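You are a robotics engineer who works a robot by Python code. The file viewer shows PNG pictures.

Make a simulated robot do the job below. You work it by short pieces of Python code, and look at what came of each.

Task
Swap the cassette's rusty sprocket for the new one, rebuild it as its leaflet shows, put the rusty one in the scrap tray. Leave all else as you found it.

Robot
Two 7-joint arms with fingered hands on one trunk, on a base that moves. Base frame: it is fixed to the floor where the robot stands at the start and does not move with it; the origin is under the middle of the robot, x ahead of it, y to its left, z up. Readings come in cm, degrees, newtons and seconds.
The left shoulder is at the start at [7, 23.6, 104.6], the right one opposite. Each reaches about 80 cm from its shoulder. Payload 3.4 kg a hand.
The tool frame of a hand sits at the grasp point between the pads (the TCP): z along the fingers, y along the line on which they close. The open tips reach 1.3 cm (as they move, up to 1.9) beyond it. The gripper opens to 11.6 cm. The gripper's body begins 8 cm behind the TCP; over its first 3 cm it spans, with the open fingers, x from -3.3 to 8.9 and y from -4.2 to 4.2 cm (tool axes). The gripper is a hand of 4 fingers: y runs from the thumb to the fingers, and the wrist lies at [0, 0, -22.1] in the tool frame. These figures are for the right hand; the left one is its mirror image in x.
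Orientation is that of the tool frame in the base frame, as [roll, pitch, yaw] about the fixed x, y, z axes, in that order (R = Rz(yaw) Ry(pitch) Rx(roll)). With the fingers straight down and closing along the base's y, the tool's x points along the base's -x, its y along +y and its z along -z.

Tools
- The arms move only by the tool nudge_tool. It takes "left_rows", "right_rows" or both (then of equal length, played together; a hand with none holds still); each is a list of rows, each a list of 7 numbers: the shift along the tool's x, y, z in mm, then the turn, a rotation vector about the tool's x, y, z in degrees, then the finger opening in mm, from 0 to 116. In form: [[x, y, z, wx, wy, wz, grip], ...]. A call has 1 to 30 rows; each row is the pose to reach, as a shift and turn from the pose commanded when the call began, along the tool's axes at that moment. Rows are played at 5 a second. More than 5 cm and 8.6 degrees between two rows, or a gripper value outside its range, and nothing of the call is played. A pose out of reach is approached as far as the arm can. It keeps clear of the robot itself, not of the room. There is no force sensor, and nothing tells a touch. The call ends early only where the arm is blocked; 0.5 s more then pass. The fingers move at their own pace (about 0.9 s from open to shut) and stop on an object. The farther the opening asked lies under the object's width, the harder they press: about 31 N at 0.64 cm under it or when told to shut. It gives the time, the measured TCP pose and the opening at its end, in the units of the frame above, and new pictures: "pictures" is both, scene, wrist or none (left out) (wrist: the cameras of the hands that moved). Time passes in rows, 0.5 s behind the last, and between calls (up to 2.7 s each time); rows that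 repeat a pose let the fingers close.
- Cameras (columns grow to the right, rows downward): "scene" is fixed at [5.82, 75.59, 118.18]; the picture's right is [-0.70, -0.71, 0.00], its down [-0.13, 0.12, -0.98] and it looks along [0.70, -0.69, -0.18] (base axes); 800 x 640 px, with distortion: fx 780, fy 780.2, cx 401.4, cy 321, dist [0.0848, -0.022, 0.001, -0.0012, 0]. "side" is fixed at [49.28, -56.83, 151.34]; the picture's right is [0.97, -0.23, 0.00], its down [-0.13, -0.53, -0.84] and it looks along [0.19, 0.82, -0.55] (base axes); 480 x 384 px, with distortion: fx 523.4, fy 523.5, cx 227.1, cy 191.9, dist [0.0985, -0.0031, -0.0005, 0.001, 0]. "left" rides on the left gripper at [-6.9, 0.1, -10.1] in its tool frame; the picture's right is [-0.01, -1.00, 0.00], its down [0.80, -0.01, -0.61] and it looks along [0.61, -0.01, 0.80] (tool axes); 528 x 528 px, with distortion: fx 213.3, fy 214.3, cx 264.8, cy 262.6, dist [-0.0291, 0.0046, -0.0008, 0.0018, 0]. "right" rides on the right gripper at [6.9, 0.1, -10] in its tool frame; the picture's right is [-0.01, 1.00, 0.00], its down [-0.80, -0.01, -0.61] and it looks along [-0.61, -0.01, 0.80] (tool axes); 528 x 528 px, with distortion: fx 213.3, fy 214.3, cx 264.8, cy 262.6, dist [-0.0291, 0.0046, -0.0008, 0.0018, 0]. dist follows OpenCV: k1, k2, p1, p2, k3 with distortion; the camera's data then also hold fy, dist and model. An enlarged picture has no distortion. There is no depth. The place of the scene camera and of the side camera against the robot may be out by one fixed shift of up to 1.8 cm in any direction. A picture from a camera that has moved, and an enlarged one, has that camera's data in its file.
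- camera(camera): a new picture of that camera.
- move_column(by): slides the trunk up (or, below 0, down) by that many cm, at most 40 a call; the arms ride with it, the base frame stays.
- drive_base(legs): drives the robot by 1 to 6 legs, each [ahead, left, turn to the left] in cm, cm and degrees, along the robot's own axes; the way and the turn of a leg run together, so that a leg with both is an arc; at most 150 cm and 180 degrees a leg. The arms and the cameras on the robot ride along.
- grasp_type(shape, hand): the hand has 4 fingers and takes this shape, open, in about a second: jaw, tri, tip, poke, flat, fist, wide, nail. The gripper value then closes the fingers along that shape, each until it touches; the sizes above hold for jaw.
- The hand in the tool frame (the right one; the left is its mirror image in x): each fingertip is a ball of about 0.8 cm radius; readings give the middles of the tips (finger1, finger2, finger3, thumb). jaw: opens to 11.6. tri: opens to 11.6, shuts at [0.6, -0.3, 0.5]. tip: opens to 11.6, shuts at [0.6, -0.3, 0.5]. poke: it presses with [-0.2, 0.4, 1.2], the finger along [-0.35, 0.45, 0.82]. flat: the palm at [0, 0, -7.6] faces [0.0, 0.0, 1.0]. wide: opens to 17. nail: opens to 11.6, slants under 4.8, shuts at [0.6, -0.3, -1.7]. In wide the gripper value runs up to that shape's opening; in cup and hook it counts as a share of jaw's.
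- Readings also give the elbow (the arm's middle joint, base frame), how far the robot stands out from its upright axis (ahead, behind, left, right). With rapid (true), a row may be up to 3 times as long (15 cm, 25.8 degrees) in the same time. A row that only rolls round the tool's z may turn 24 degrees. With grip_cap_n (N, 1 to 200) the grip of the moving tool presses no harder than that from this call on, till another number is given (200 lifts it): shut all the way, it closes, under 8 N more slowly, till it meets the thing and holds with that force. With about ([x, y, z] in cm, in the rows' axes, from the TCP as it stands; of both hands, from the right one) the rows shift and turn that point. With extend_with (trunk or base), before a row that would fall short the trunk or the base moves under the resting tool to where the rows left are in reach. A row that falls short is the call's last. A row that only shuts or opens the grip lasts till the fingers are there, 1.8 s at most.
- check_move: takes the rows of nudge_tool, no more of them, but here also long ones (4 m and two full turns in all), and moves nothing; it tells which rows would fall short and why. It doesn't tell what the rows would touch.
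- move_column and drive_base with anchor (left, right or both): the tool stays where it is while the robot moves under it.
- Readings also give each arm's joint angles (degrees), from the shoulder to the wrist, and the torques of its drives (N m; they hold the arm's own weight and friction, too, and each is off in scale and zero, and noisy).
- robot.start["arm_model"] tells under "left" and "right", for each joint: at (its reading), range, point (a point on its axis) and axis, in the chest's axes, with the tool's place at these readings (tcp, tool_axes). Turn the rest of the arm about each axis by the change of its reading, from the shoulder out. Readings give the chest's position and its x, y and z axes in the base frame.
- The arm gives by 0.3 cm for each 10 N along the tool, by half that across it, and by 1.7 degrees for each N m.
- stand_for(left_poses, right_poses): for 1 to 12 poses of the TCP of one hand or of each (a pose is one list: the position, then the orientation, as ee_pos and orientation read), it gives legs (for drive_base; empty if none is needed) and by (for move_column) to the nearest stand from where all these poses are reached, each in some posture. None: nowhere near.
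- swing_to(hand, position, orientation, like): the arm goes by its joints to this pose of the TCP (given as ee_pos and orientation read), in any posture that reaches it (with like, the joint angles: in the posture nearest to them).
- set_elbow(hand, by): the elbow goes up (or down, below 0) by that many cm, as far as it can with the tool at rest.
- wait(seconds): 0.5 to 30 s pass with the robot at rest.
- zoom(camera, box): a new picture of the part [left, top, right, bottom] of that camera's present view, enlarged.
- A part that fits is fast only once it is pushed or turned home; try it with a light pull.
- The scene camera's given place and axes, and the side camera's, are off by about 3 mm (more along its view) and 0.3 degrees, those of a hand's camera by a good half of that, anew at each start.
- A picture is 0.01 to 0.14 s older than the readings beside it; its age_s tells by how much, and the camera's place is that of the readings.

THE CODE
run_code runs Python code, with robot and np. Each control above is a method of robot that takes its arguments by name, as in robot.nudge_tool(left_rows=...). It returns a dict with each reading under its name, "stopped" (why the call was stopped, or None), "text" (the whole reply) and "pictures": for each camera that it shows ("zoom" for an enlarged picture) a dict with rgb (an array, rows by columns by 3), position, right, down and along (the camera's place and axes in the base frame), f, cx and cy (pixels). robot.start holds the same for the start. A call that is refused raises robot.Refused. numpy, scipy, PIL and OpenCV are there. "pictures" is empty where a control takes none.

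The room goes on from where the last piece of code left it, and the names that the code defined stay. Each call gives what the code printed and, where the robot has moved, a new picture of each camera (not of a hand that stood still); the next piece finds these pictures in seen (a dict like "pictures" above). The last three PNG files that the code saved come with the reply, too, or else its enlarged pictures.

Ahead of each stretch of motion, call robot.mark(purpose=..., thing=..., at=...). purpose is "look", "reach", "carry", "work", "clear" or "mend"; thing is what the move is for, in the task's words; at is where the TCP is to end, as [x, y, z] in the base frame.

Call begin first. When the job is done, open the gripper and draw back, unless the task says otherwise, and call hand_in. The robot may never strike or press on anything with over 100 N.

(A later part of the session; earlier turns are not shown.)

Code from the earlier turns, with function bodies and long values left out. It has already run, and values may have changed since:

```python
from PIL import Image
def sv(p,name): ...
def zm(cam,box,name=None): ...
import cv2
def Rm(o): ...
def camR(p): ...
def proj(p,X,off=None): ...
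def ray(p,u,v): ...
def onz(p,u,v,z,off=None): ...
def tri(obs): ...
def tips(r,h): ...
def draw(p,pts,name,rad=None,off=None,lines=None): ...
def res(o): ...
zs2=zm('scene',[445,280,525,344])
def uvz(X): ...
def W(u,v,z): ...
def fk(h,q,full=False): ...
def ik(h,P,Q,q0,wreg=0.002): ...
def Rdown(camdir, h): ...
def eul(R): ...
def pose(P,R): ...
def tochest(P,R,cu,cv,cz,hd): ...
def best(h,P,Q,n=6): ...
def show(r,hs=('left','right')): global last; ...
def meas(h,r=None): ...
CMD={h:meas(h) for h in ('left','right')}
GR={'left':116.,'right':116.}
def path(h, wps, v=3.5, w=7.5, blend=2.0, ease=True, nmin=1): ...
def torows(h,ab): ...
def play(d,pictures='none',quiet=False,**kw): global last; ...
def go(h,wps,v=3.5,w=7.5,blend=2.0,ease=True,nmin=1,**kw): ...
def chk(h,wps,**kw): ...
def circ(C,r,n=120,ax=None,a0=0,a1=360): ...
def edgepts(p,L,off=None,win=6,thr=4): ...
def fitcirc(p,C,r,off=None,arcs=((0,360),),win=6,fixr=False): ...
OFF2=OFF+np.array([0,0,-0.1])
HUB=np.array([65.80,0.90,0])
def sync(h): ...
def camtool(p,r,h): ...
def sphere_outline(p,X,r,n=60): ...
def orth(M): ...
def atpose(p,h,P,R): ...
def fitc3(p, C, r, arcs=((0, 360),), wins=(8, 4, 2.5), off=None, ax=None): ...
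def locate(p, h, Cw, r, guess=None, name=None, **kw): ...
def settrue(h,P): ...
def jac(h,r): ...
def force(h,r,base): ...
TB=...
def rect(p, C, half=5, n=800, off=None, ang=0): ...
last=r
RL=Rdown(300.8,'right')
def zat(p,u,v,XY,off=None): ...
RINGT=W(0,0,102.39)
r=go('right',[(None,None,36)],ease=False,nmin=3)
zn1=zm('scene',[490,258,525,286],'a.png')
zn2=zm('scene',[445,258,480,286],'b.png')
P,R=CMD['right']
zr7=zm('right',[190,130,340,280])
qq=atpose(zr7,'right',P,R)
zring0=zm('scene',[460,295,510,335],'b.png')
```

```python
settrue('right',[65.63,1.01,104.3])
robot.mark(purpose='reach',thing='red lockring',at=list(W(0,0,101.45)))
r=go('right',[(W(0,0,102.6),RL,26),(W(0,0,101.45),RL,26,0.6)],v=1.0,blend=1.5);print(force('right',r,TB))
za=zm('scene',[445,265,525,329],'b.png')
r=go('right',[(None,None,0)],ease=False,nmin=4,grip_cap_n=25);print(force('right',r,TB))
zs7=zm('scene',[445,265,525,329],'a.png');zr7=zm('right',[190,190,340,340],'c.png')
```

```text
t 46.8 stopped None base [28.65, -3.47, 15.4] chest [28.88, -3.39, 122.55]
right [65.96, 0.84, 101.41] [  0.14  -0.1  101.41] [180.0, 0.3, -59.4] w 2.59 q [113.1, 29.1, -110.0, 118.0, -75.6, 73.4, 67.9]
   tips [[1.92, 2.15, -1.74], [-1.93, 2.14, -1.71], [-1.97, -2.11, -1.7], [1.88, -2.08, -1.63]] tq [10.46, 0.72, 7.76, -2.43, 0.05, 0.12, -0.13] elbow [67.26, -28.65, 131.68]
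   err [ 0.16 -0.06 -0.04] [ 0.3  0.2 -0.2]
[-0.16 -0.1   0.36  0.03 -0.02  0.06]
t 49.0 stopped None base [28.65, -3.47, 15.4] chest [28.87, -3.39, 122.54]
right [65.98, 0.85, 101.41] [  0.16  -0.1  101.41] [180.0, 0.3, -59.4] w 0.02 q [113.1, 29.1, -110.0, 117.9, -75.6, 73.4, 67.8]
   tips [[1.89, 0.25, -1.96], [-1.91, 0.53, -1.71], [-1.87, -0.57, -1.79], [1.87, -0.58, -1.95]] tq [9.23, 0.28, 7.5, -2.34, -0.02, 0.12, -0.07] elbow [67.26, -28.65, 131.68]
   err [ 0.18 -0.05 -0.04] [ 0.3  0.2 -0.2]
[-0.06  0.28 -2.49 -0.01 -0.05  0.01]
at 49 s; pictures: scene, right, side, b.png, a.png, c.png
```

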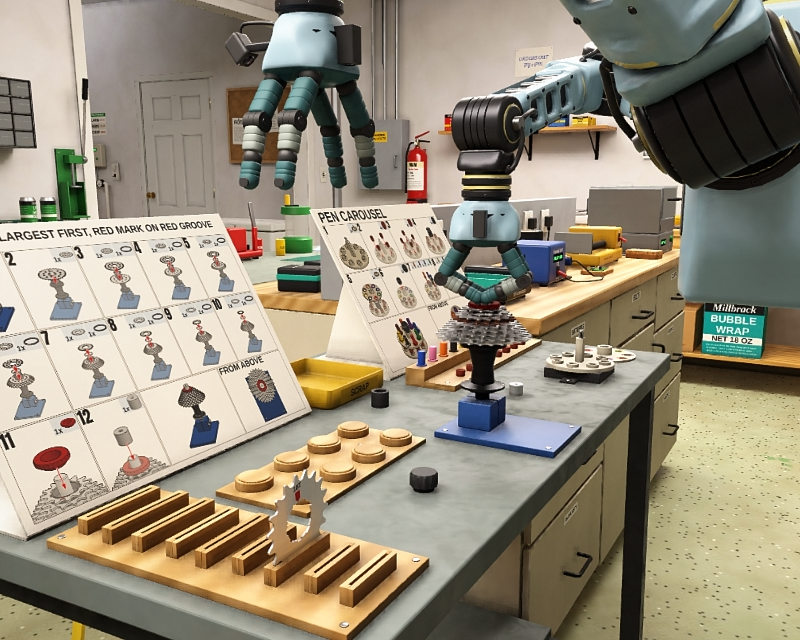

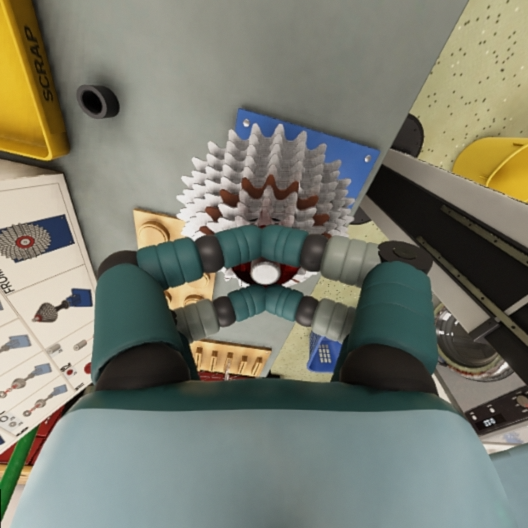

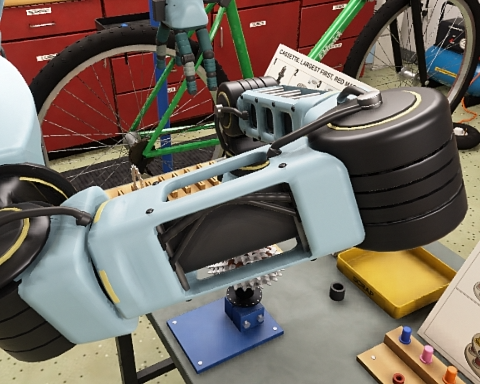

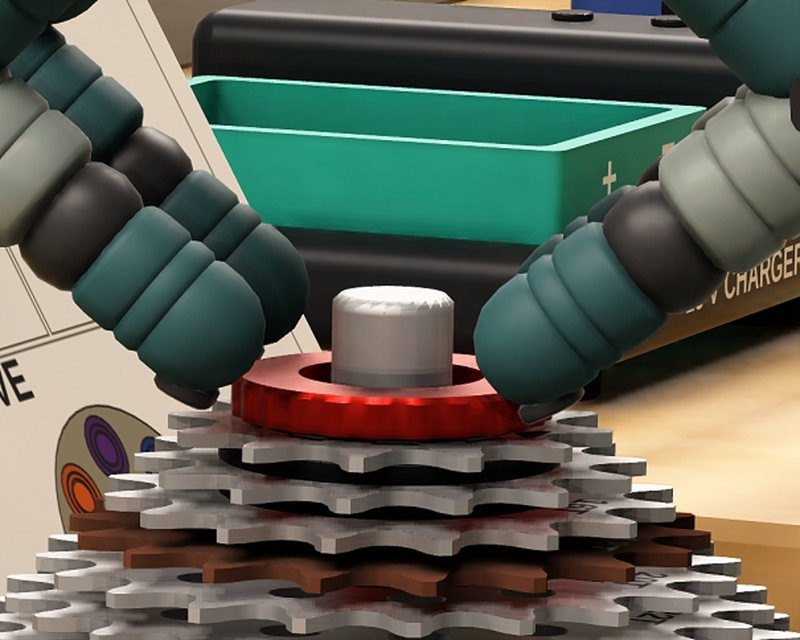

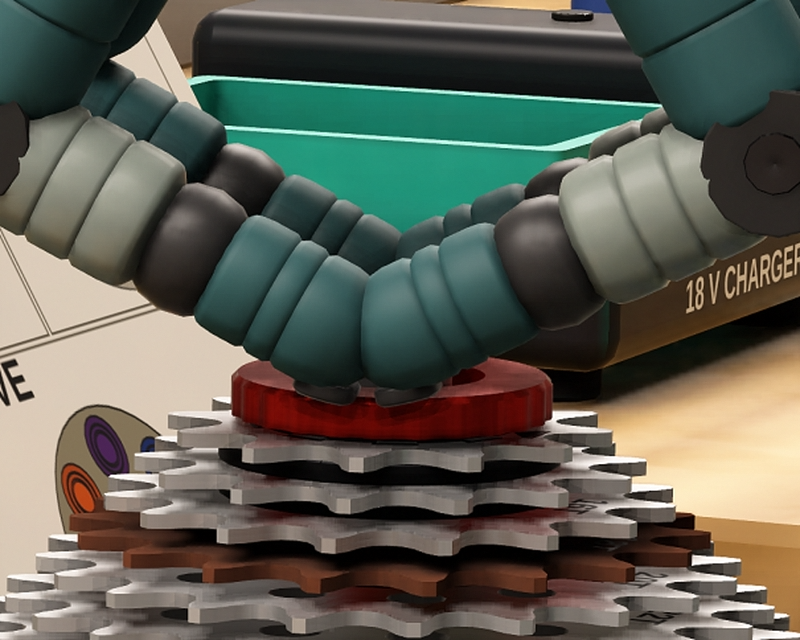

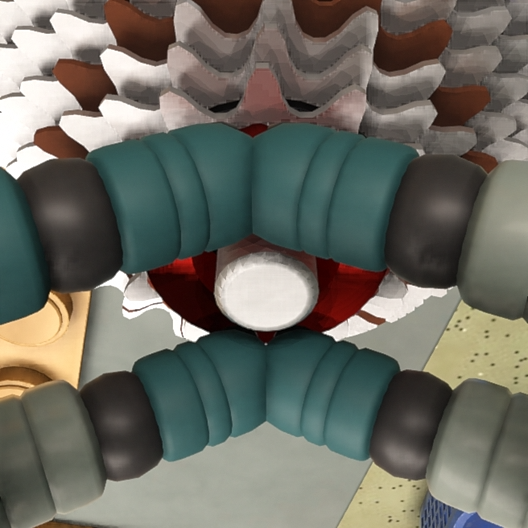

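```python
def unwrap(p,C,r,z0,z1,a0,a1,off=None,n=1200,m=90):
    aa,zz=np.meshgrid(np.radians(np.linspace(a0,a1,n)),np.linspace(z1,z0,m))
    X=np.stack([C[0]+r*np.cos(aa),C[1]+r*np.sin(aa),zz],-1).reshape(-1,3)
    uv=proj(p,X,off).reshape(m,n,2).astype(np.float32);return cv2.remap(p['rgb'],uv[...,0],uv[...,1],cv2.INTER_CUBIC)
ims=[unwrap(p,HUB,1.96,101.8,102.5,60,200,OFF2,m=160) for p in (zs2,zring0,za)]
Image.fromarray(np.vstack(ims)).save('a.png')
```

```text
at 49 s; pictures: a.png
```

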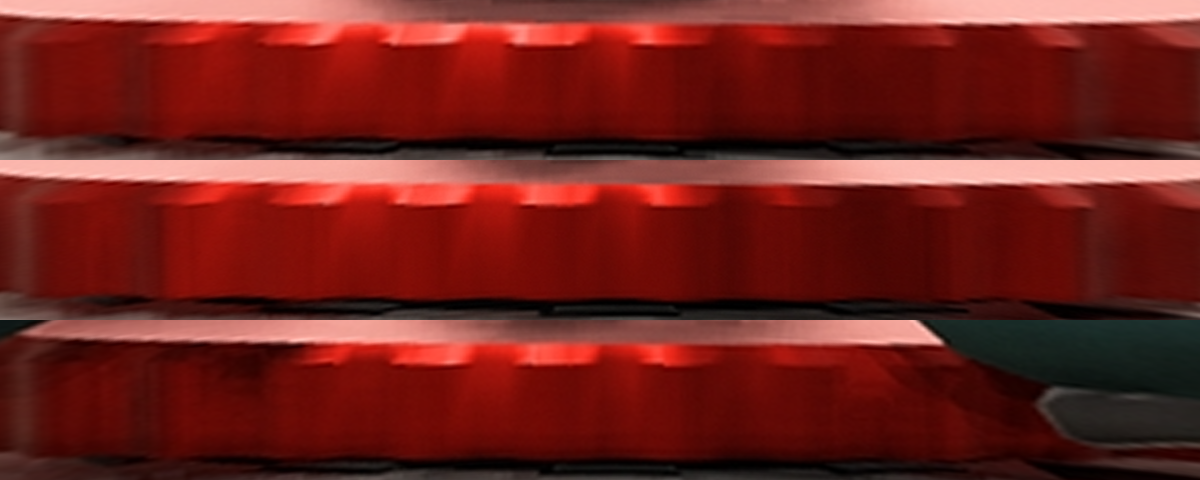

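```python
robot.mark(purpose='mend',thing='red lockring',at=list(W(0,0,103.3)))
r=go('right',[(W(0,0,102.2),RL,26),(W(0,0,104.3),RL,40)],v=1.2,blend=1,quiet=True,grip_cap_n=200)
r=robot.grasp_type(shape='jaw',hand='right');GR['right']=116.
r=go('right',[(W(0,0,104.3),RL,40)],ease=False,nmin=2,quiet=True)
r=go('right',[(W(0,0,103.32),RL,26)],v=0.5,blend=1);print(force('right',r,TB))
zs7=zm('scene',[445,265,525,329],'a.png');zr7=zm('right',[190,160,340,310],'c.png')
P,R=CMD['right'];qq=atpose(zr7,'right',P,R);print(fitcirc(qq,RINGT,1.15,arcs=((200,400),),win=10))
```

```text
t 54.3 stopped None base [28.65, -3.47, 15.4] chest [28.88, -3.39, 122.57]
right [65.98, 0.89, 103.48] [  0.17  -0.06 103.48] [-179.9, 0.3, -59.4] w 2.43 q [114.6, 29.8, -107.8, 117.5, -73.1, 75.8, 67.0]
   tips [[1.88, 1.12, 0.2], [-1.9, 1.41, 0.19], [-1.9, -1.49, 0.33], [1.88, -2.01, 0.41]] tq [7.79, -0.92, 5.6, -1.01, 0.88, 0.44, -0.13] elbow [67.18, -29.08, 132.13]
   err [ 0.18 -0.01  0.16] [ 0.3  0.1 -0.2]
[-3.63 -1.53 -6.02 -0.05  0.    0.05]
(array([ 65.802,   0.81 , 102.39 ]), np.float64(1.0900815315414998), 0.007593105658355137)
at 54 s; pictures: scene, right, side, a.png, c.png
```

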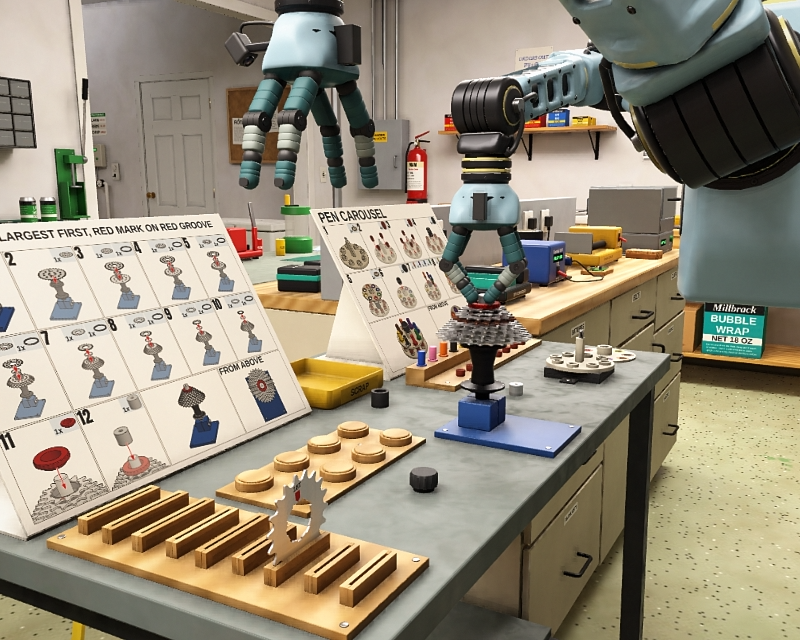

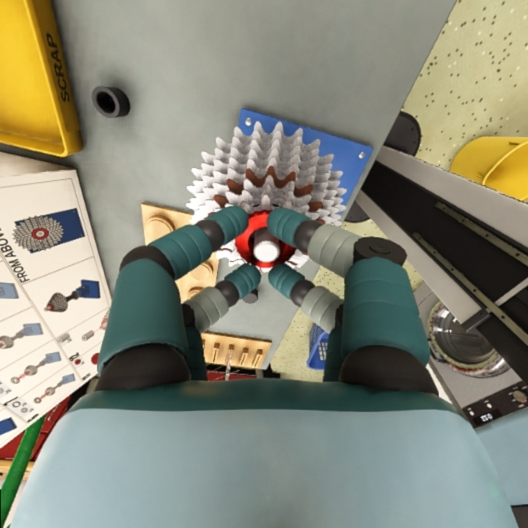

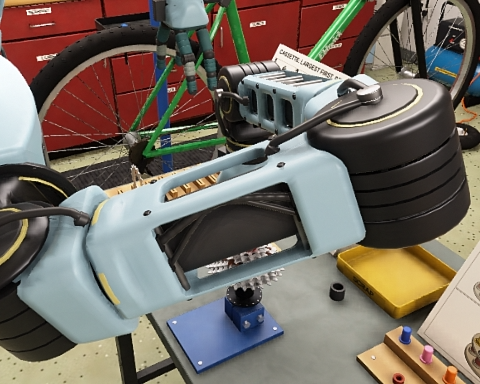

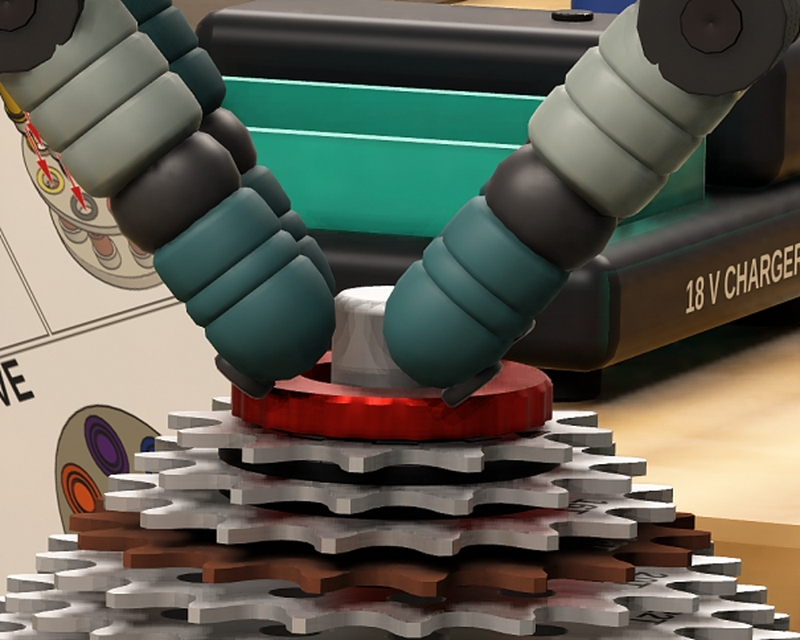

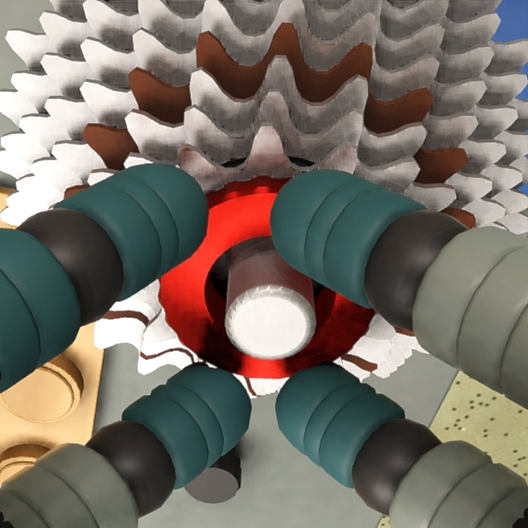

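```python
r=go('right',[(None,None,34)],ease=False,nmin=2);print(force('right',r,TB))
zs7=zm('scene',[445,265,525,329],'a.png');zr7=zm('right',[190,160,340,310],'c.png')
P,R=CMD['right'];qq=atpose(zr7,'right',P,R);print(fitcirc(qq,RINGT,1.15,arcs=((200,400),),win=6),fitcirc(qq,RINGT,1.92,win=8))
```

```text
t 55.3 stopped None base [28.64, -3.47, 15.4] chest [28.89, -3.38, 122.55]
right [65.99, 0.83, 103.26] [  0.16  -0.12 103.26] [179.9, 0.3, -59.4] w 3.34 q [114.4, 29.8, -108.0, 117.7, -73.3, 75.6, 67.1]
   tips [[1.88, 2.66, 0.51], [-1.83, 2.54, 0.47], [-1.93, -2.46, 0.53], [1.86, -2.52, 0.54]] tq [10.18, 0.81, 8.43, -2.77, 0.06, 0.12, -0.09] elbow [67.17, -29.26, 132.28]
   err [ 0.19 -0.07 -0.06] [ 0.2  0.2 -0.2]
[-0.08  0.08  1.09  0.01  0.    0.02]
(array([ 65.749,   0.945, 102.39 ]), np.float64(1.15408047570663), 0.0024512970419384716) (array([ 65.756,   0.943, 102.39 ]), np.float64(1.9141976445690576), 0.00790303400462189)
at 55 s; pictures: scene, right, side, a.png, c.png
```

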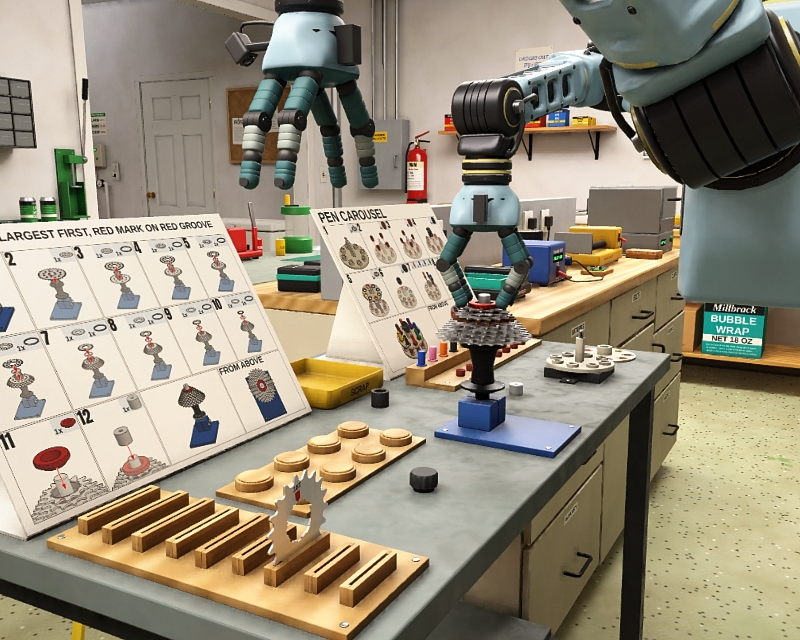

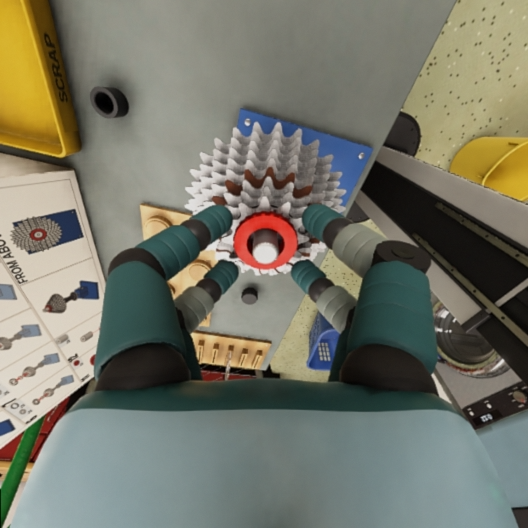

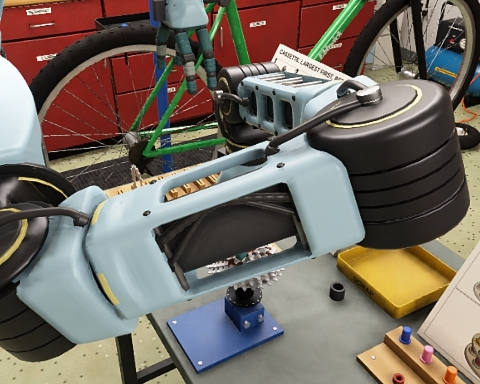

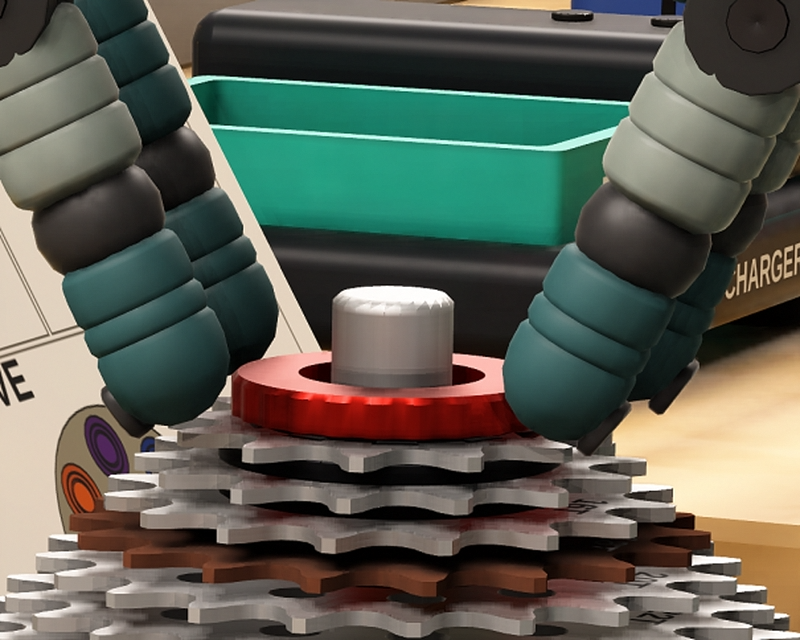

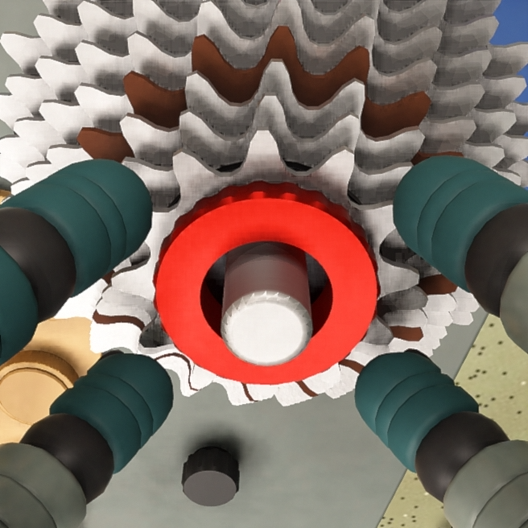

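```python
settrue('right',[65.82,0.89,103.28])
r=go('right',[(W(0,0,103.28),RL,28.5)],ease=False,nmin=2);print(force('right',r,TB))
if min(abs(t[1]) for t in r['right_fingertips'])>2.0:
    r=go('right',[(W(0,0,102.95),RL,28.5)],ease=False,nmin=2);print(force('right',r,TB))
    r=go('right',[(None,None,0)],ease=False,nmin=6);print(force('right',r,TB))
zs7=zm('scene',[445,265,525,329],'a.png');zr7=zm('right',[190,160,340,310],'c.png')
```

```text
t 56.3 stopped None base [28.65, -3.47, 15.4] chest [28.88, -3.39, 122.55]
right [65.99, 0.81, 103.28] [  0.16  -0.14 103.28] [180.0, 0.3, -59.4] w 2.75 q [114.4, 29.8, -108.0, 117.7, -73.3, 75.7, 67.1]
   tips [[1.91, 2.2, 0.38], [-1.87, 2.04, 0.51], [-1.89, -2.25, 0.45], [1.85, -2.14, 0.48]] tq [9.63, 0.02, 8.05, -2.63, 0.09, 0.13, -0.12] elbow [67.17, -29.26, 132.28]
   err [ 0.19 -0.09  0.  ] [ 0.3  0.2 -0.2]
[-0.42  0.36 -0.64 -0.05 -0.03  0.05]
t 57.1 stopped None base [28.65, -3.47, 15.4] chest [28.88, -3.39, 122.55]
right [65.96, 0.83, 103.09] [  0.14  -0.11 103.09] [180.0, 0.3, -59.4] w 2.86 q [114.2, 29.7, -108.2, 117.6, -73.7, 75.4, 67.2]
   tips [[1.9, 2.31, 0.47], [-1.89, 2.21, 0.51], [-1.9, -2.24, 0.4], [1.85, -2.14, 0.48]] tq [9.6, -0.23, 7.58, -2.85, 0.03, 0.14, -0.11] elbow [67.19, -29.13, 132.11]
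   err [ 0.16 -0.07  0.14] [ 0.3  0.2 -0.2]
[-0.04  0.47 -1.56 -0.07 -0.02  0.04]
t 58.6 stopped None base [28.65, -3.47, 15.4] chest [28.84, -3.41, 122.55]
right [65.92, 0.83, 103.01] [  0.1   -0.1  103.01] [179.9, 0.3, -59.4] w 2.75 q [114.1, 29.7, -108.2, 117.7, -73.7, 75.4, 67.2]
   tips [[1.89, 2.25, 0.46], [-1.89, 2.09, 0.54], [-1.93, -2.08, 0.38], [2.04, -2.01, 0.3]] tq [9.9, 0.61, 7.95, -3.22, -0.24, 0.06, -0.02] elbow [67.19, -29.13, 132.11]
   err [ 0.12 -0.07  0.06] [ 0.2  0.2 -0.2]
[ 1.23  0.74 -0.9  -0.02 -0.02 -0.05]
at 59 s; pictures: scene, right, side, a.png, c.png
```

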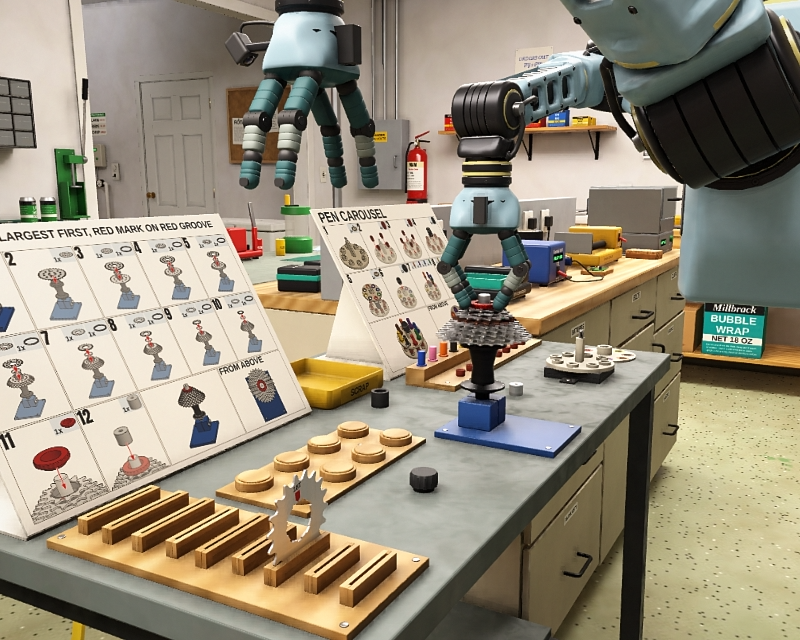

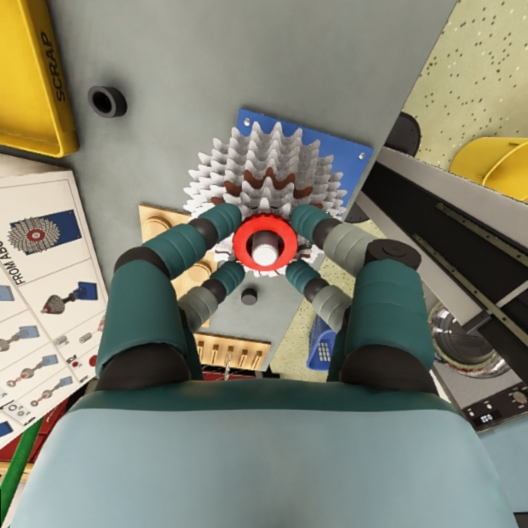

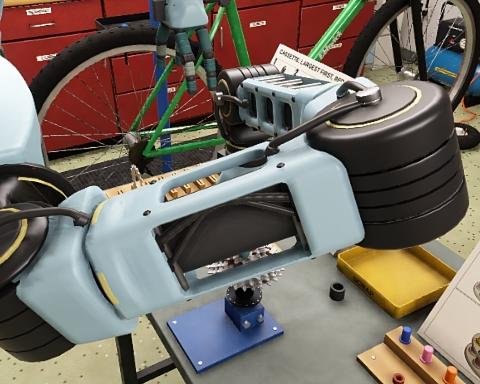

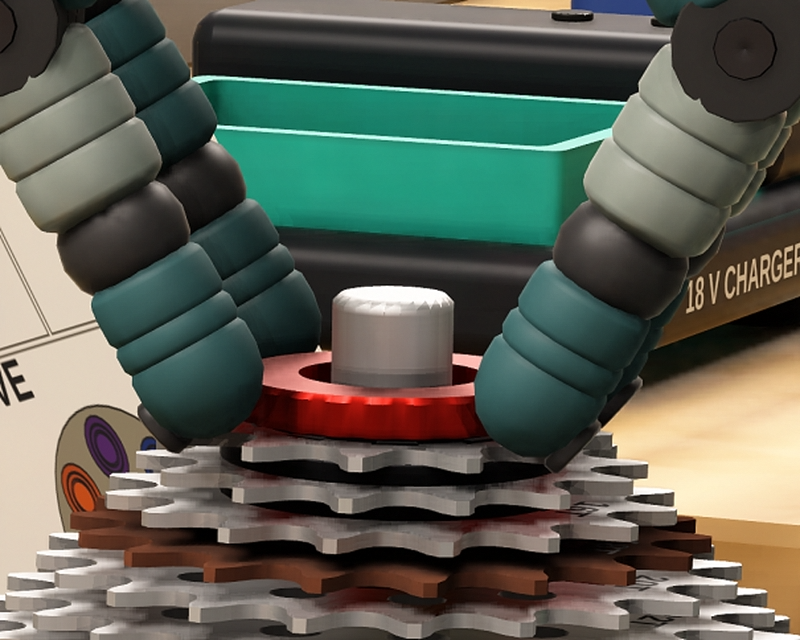

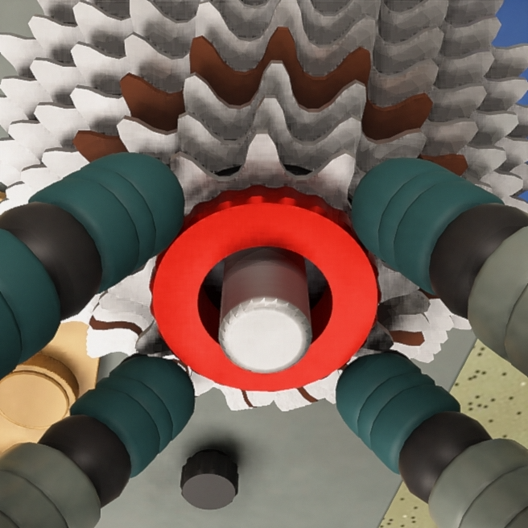

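```python
r=go('right',[(W(0,0,103.45),RL,0)],v=0.2,blend=1);print(force('right',r,TB))
zs7=zm('scene',[445,265,525,329],'a.png');zr7=zm('right',[190,160,340,310],'c.png')
```

```text
t 59.6 stopped None base [28.65, -3.47, 15.4] chest [28.93, -3.38, 122.53]
right [65.87, 0.79, 103.05] [  0.04  -0.12 103.05] [179.7, 0.3, -59.3] w 2.75 q [114.3, 29.6, -108.0, 117.6, -73.3, 75.7, 67.1]
   tips [[1.87, 2.06, 0.53], [-1.89, 2.09, 0.54], [-1.93, -2.08, 0.38], [2.04, -2.03, 0.46]] tq [12.74, 1.09, 10.95, -4.22, -0.27, 0.23, -0.18] elbow [67.19, -29.13, 132.11]
   err [ 0.07 -0.11 -0.4 ] [ 0.1  0.4 -0.1]
[ 1.39  0.18  9.36 -0.05 -0.    0.11]
at 60 s; pictures: scene, side, a.png, c.png
```

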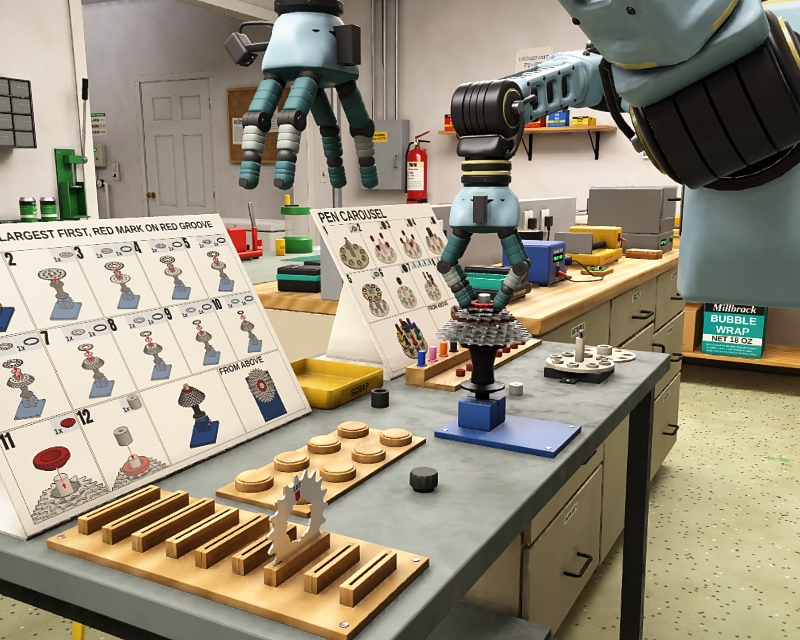

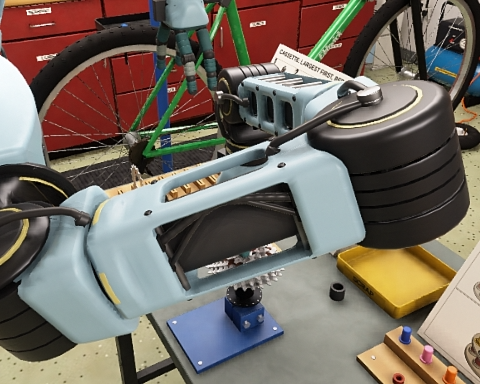

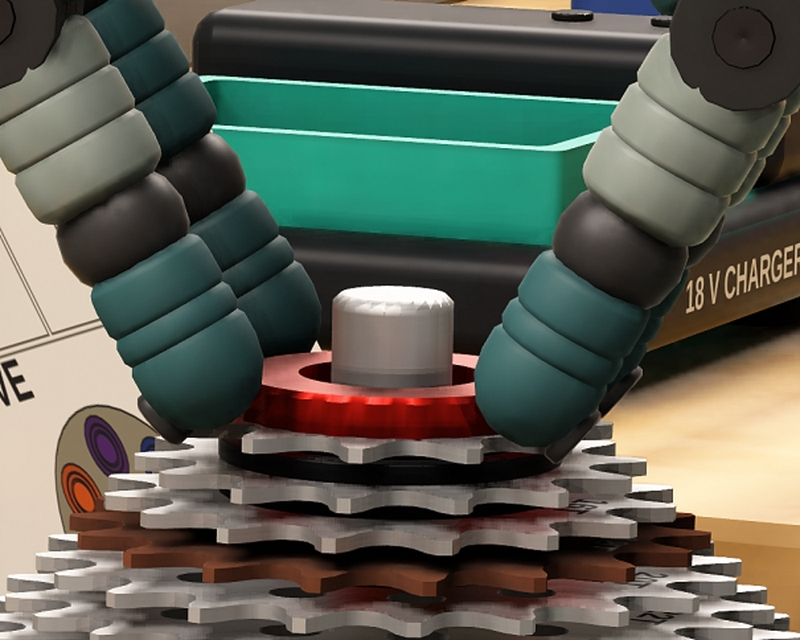

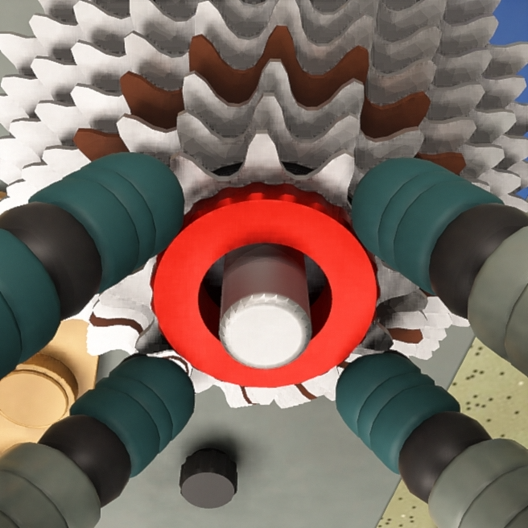

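```python
r=go('right',[(W(0,0,103.1),RL,30),(W(0,0,103.27),RL,30)],ease=False,nmin=3,v=0.2);print(force('right',r,TB))
r=go('right',[(None,None,0)],ease=False,nmin=5,grip_cap_n=14);print(force('right',r,TB))
zs7=zm('scene',[445,265,525,329],'a.png');zr7=zm('right',[190,160,340,310],'c.png')
```

```text
t 60.7 stopped None base [28.65, -3.47, 15.4] chest [28.88, -3.39, 122.56]
right [65.82, 0.84, 103.25] [  0.    -0.06 103.25] [180.0, 0.4, -59.3] w 2.99 q [114.4, 29.9, -107.9, 118.0, -73.4, 75.7, 67.3]
   tips [[1.87, 2.29, 0.49], [-1.91, 2.32, 0.36], [-1.91, -2.29, 0.4], [1.95, -2.37, 0.49]] tq [9.77, 0.76, 7.83, -2.62, 0.11, 0.13, -0.11] elbow [66.91, -29.18, 131.76]
   err [ 0.02 -0.06 -0.02] [ 0.3  0.2 -0.1]
[-0.18 -0.06 -0.44  0.02  0.02  0.03]
t 62.3 stopped None base [28.65, -3.47, 15.4] chest [28.85, -3.4, 122.55]
right [65.8, 0.83, 103.3] [ -0.02  -0.07 103.3 ] [180.0, 0.3, -59.4] w 1.91 q [114.5, 29.9, -107.9, 117.9, -73.3, 75.8, 67.4]
   tips [[1.89, 1.28, 0.28], [-1.9, 1.23, 0.16], [-1.89, -1.31, 0.25], [2.0, -1.33, 0.17]] tq [9.48, 0.66, 7.35, -2.32, -0.03, 0.1, -0.13] elbow [66.91, -29.18, 131.76]
   err [ 0.   -0.07  0.03] [ 0.3  0.2 -0.2]
[ 0.16  0.1  -2.2   0.03 -0.02  0.06]
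at 62 s; pictures: scene, right, side, a.png, c.png
```

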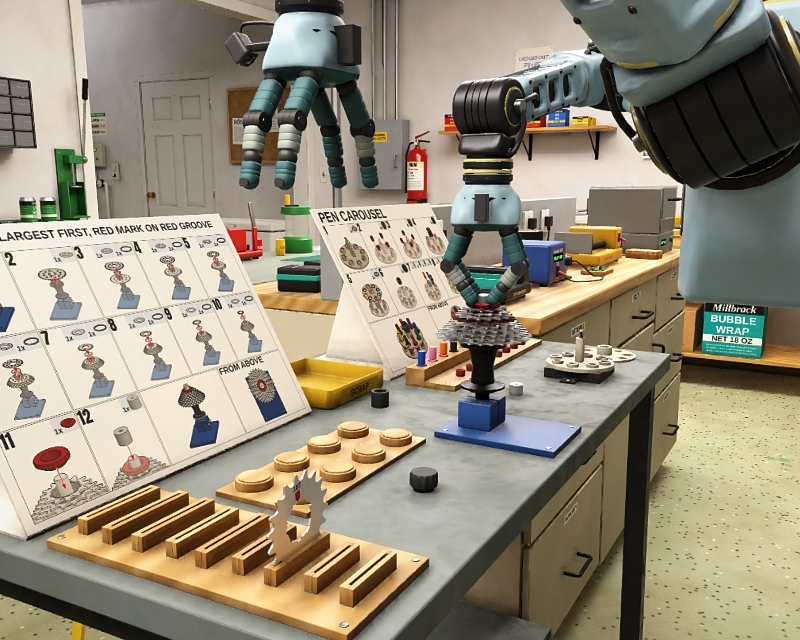

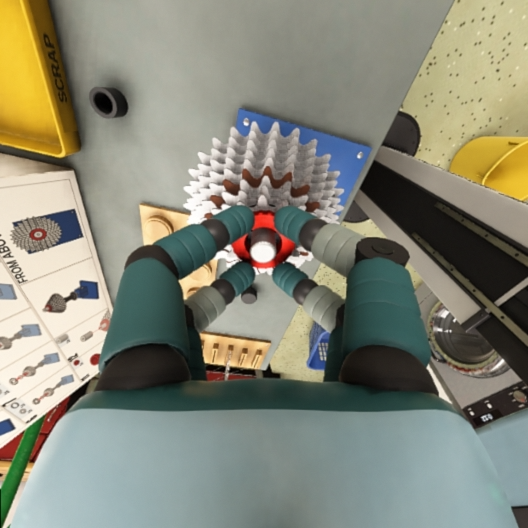

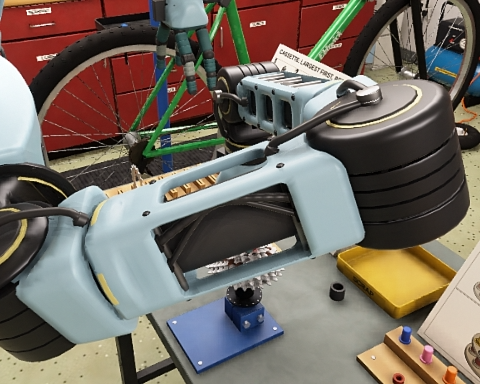

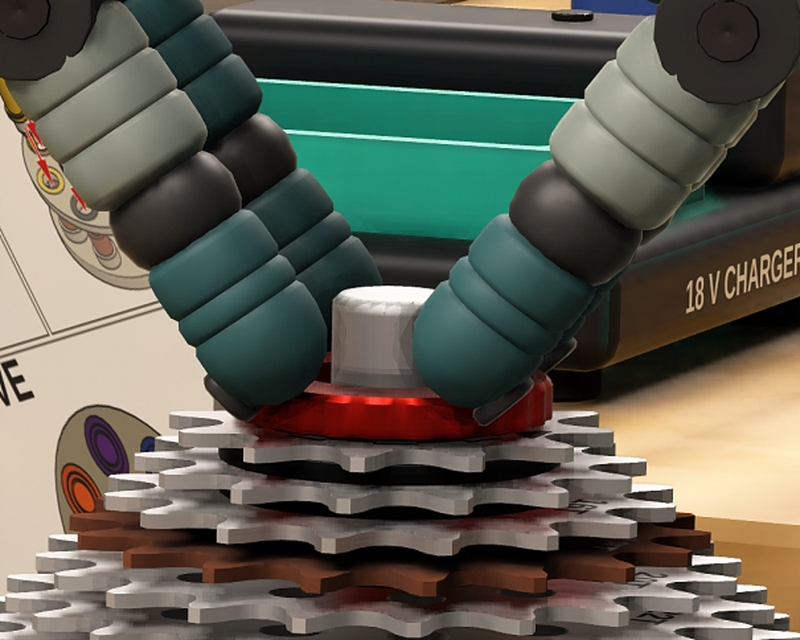

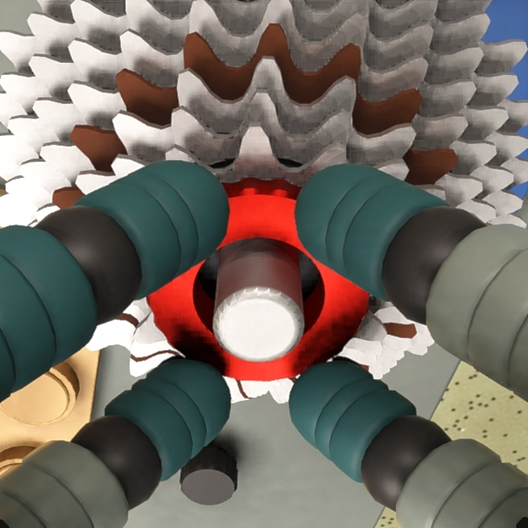

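```python
robot.mark(purpose='work',thing='red lockring',at=list(W(0,0,103.3)))
zA=zs7;cam=300.8
cam+=22.5
r=go('right',[(W(0,0,103.27),Rdown(cam,'right'),0)],w=6,blend=1);print(force('right',r,TB))
zs7=zm('scene',[445,265,525,329],'a.png');zr7=zm('right',[190,160,340,310],'c.png')
Image.fromarray(np.vstack([unwrap(p,HUB,1.96,101.6,102.6,90,170,OFF2,m=200) for p in (zA,zs7)])).save('b.png')
```

```text
t 63.7 stopped None base [28.64, -3.47, 15.4] chest [28.7, -3.43, 122.28]
right [65.62, 0.68, 103.42] [ -0.23  -0.16 103.42] [179.8, 0.2, -37.1] w 1.73 q [113.6, 29.9, -106.8, 117.5, -73.5, 77.0, 45.1]
   tips [[1.89, 1.28, 0.28], [-1.91, 1.08, 0.16], [-1.91, -1.23, 0.3], [2.04, -1.22, 0.28]] tq [10.36, 0.76, 8.25, -3.96, -1.21, 0.03, -0.26] elbow [66.98, -29.11, 131.52]
   err [-0.18 -0.22  0.15] [-0.   0.3 -0.4]
[ 4.89  1.62 -1.47 -0.05 -0.09  0.2 ]
at 64 s; pictures: scene, right, side, a.png, c.png, b.png
```

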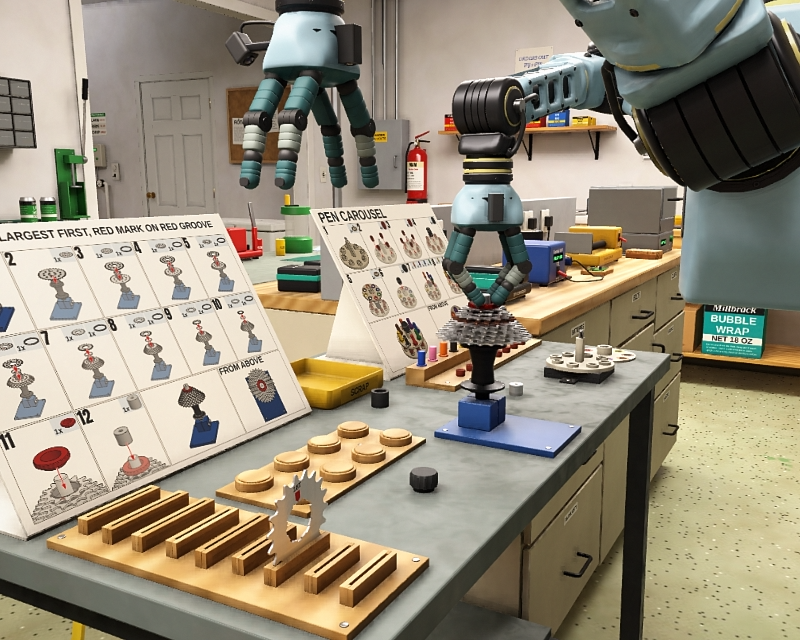

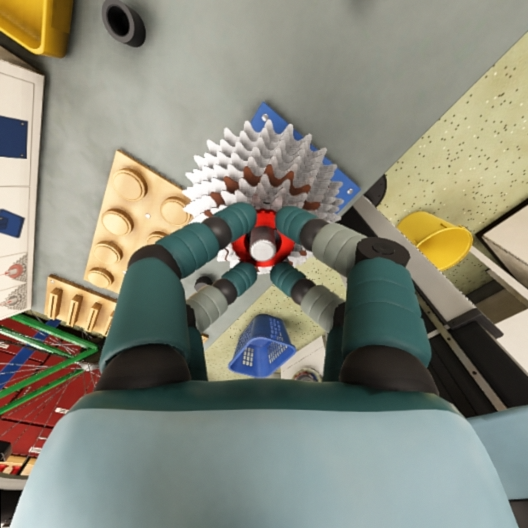

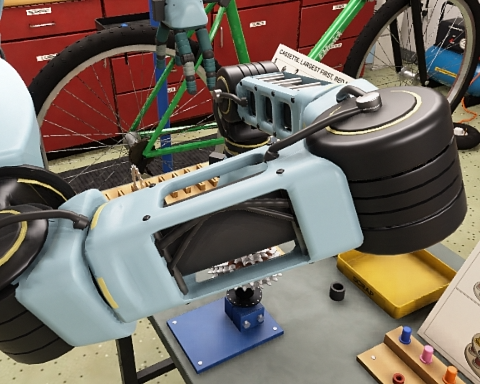

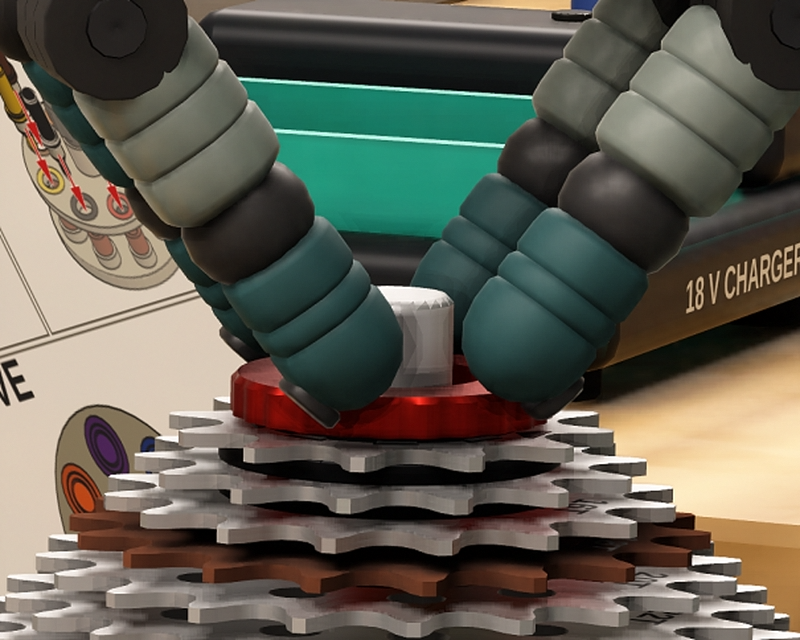

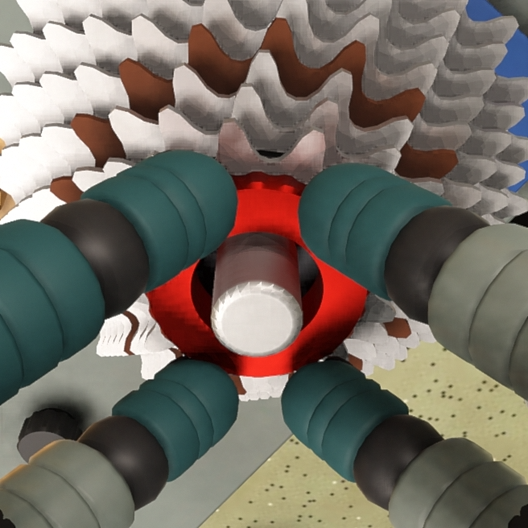

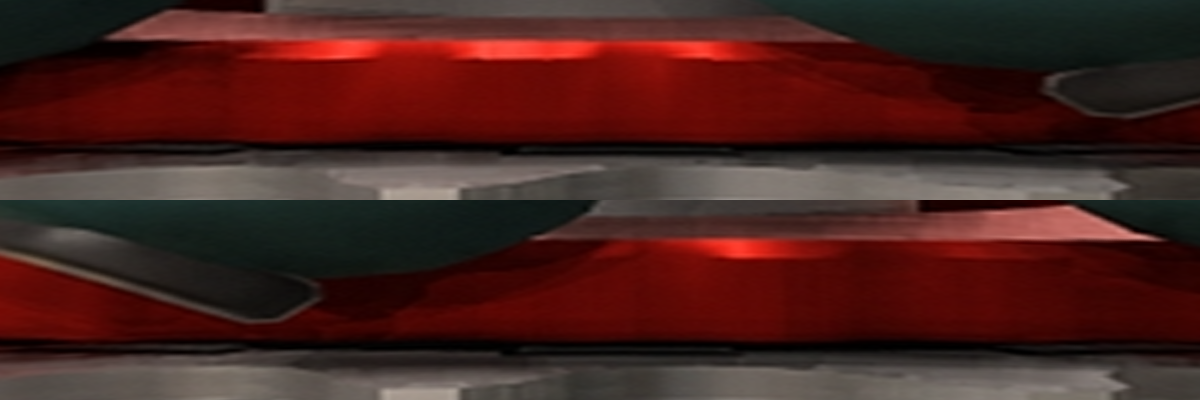

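```python
zA=zm('scene',[460,295,510,335]);hA=zm('right',[235,195,295,235]);PA=CMD['right']
cam+=6
r=go('right',[(W(0,0,103.27),Rdown(cam,'right'),0)],w=3,blend=0);print(force('right',r,TB))
zB=zm('scene',[460,295,510,335]);hB=zm('right',[235,195,295,235])
Image.fromarray(np.vstack([unwrap(p,HUB,1.96,101.6,102.6,90,170,OFF2,m=200) for p in (zring0,zA,zB)])).save('b.png')
Image.fromarray(np.hstack([hA['rgb'],hB['rgb']])).save('a.png')
```

```text
t 64.5 stopped None base [28.65, -3.47, 15.4] chest [28.7, -3.42, 122.28]
right [65.62, 0.66, 103.42] [ -0.24  -0.18 103.42] [179.9, 0.1, -31.3] w 1.73 q [113.0, 30.1, -106.2, 117.6, -74.0, 77.4, 39.4]
   tips [[1.89, 1.28, 0.28], [-1.91, 1.08, 0.16], [-1.91, -1.23, 0.3], [2.04, -1.22, 0.28]] tq [10.24, 1.61, 8.15, -3.95, -1.17, -0.02, -0.19] elbow [67.19, -29.18, 131.35]
   err [-0.18 -0.24  0.15] [-0.   0.1 -0.6]
[ 5.06  1.41 -1.57  0.03 -0.04  0.12]
at 64 s; pictures: scene, right, side, b.png, a.png
```

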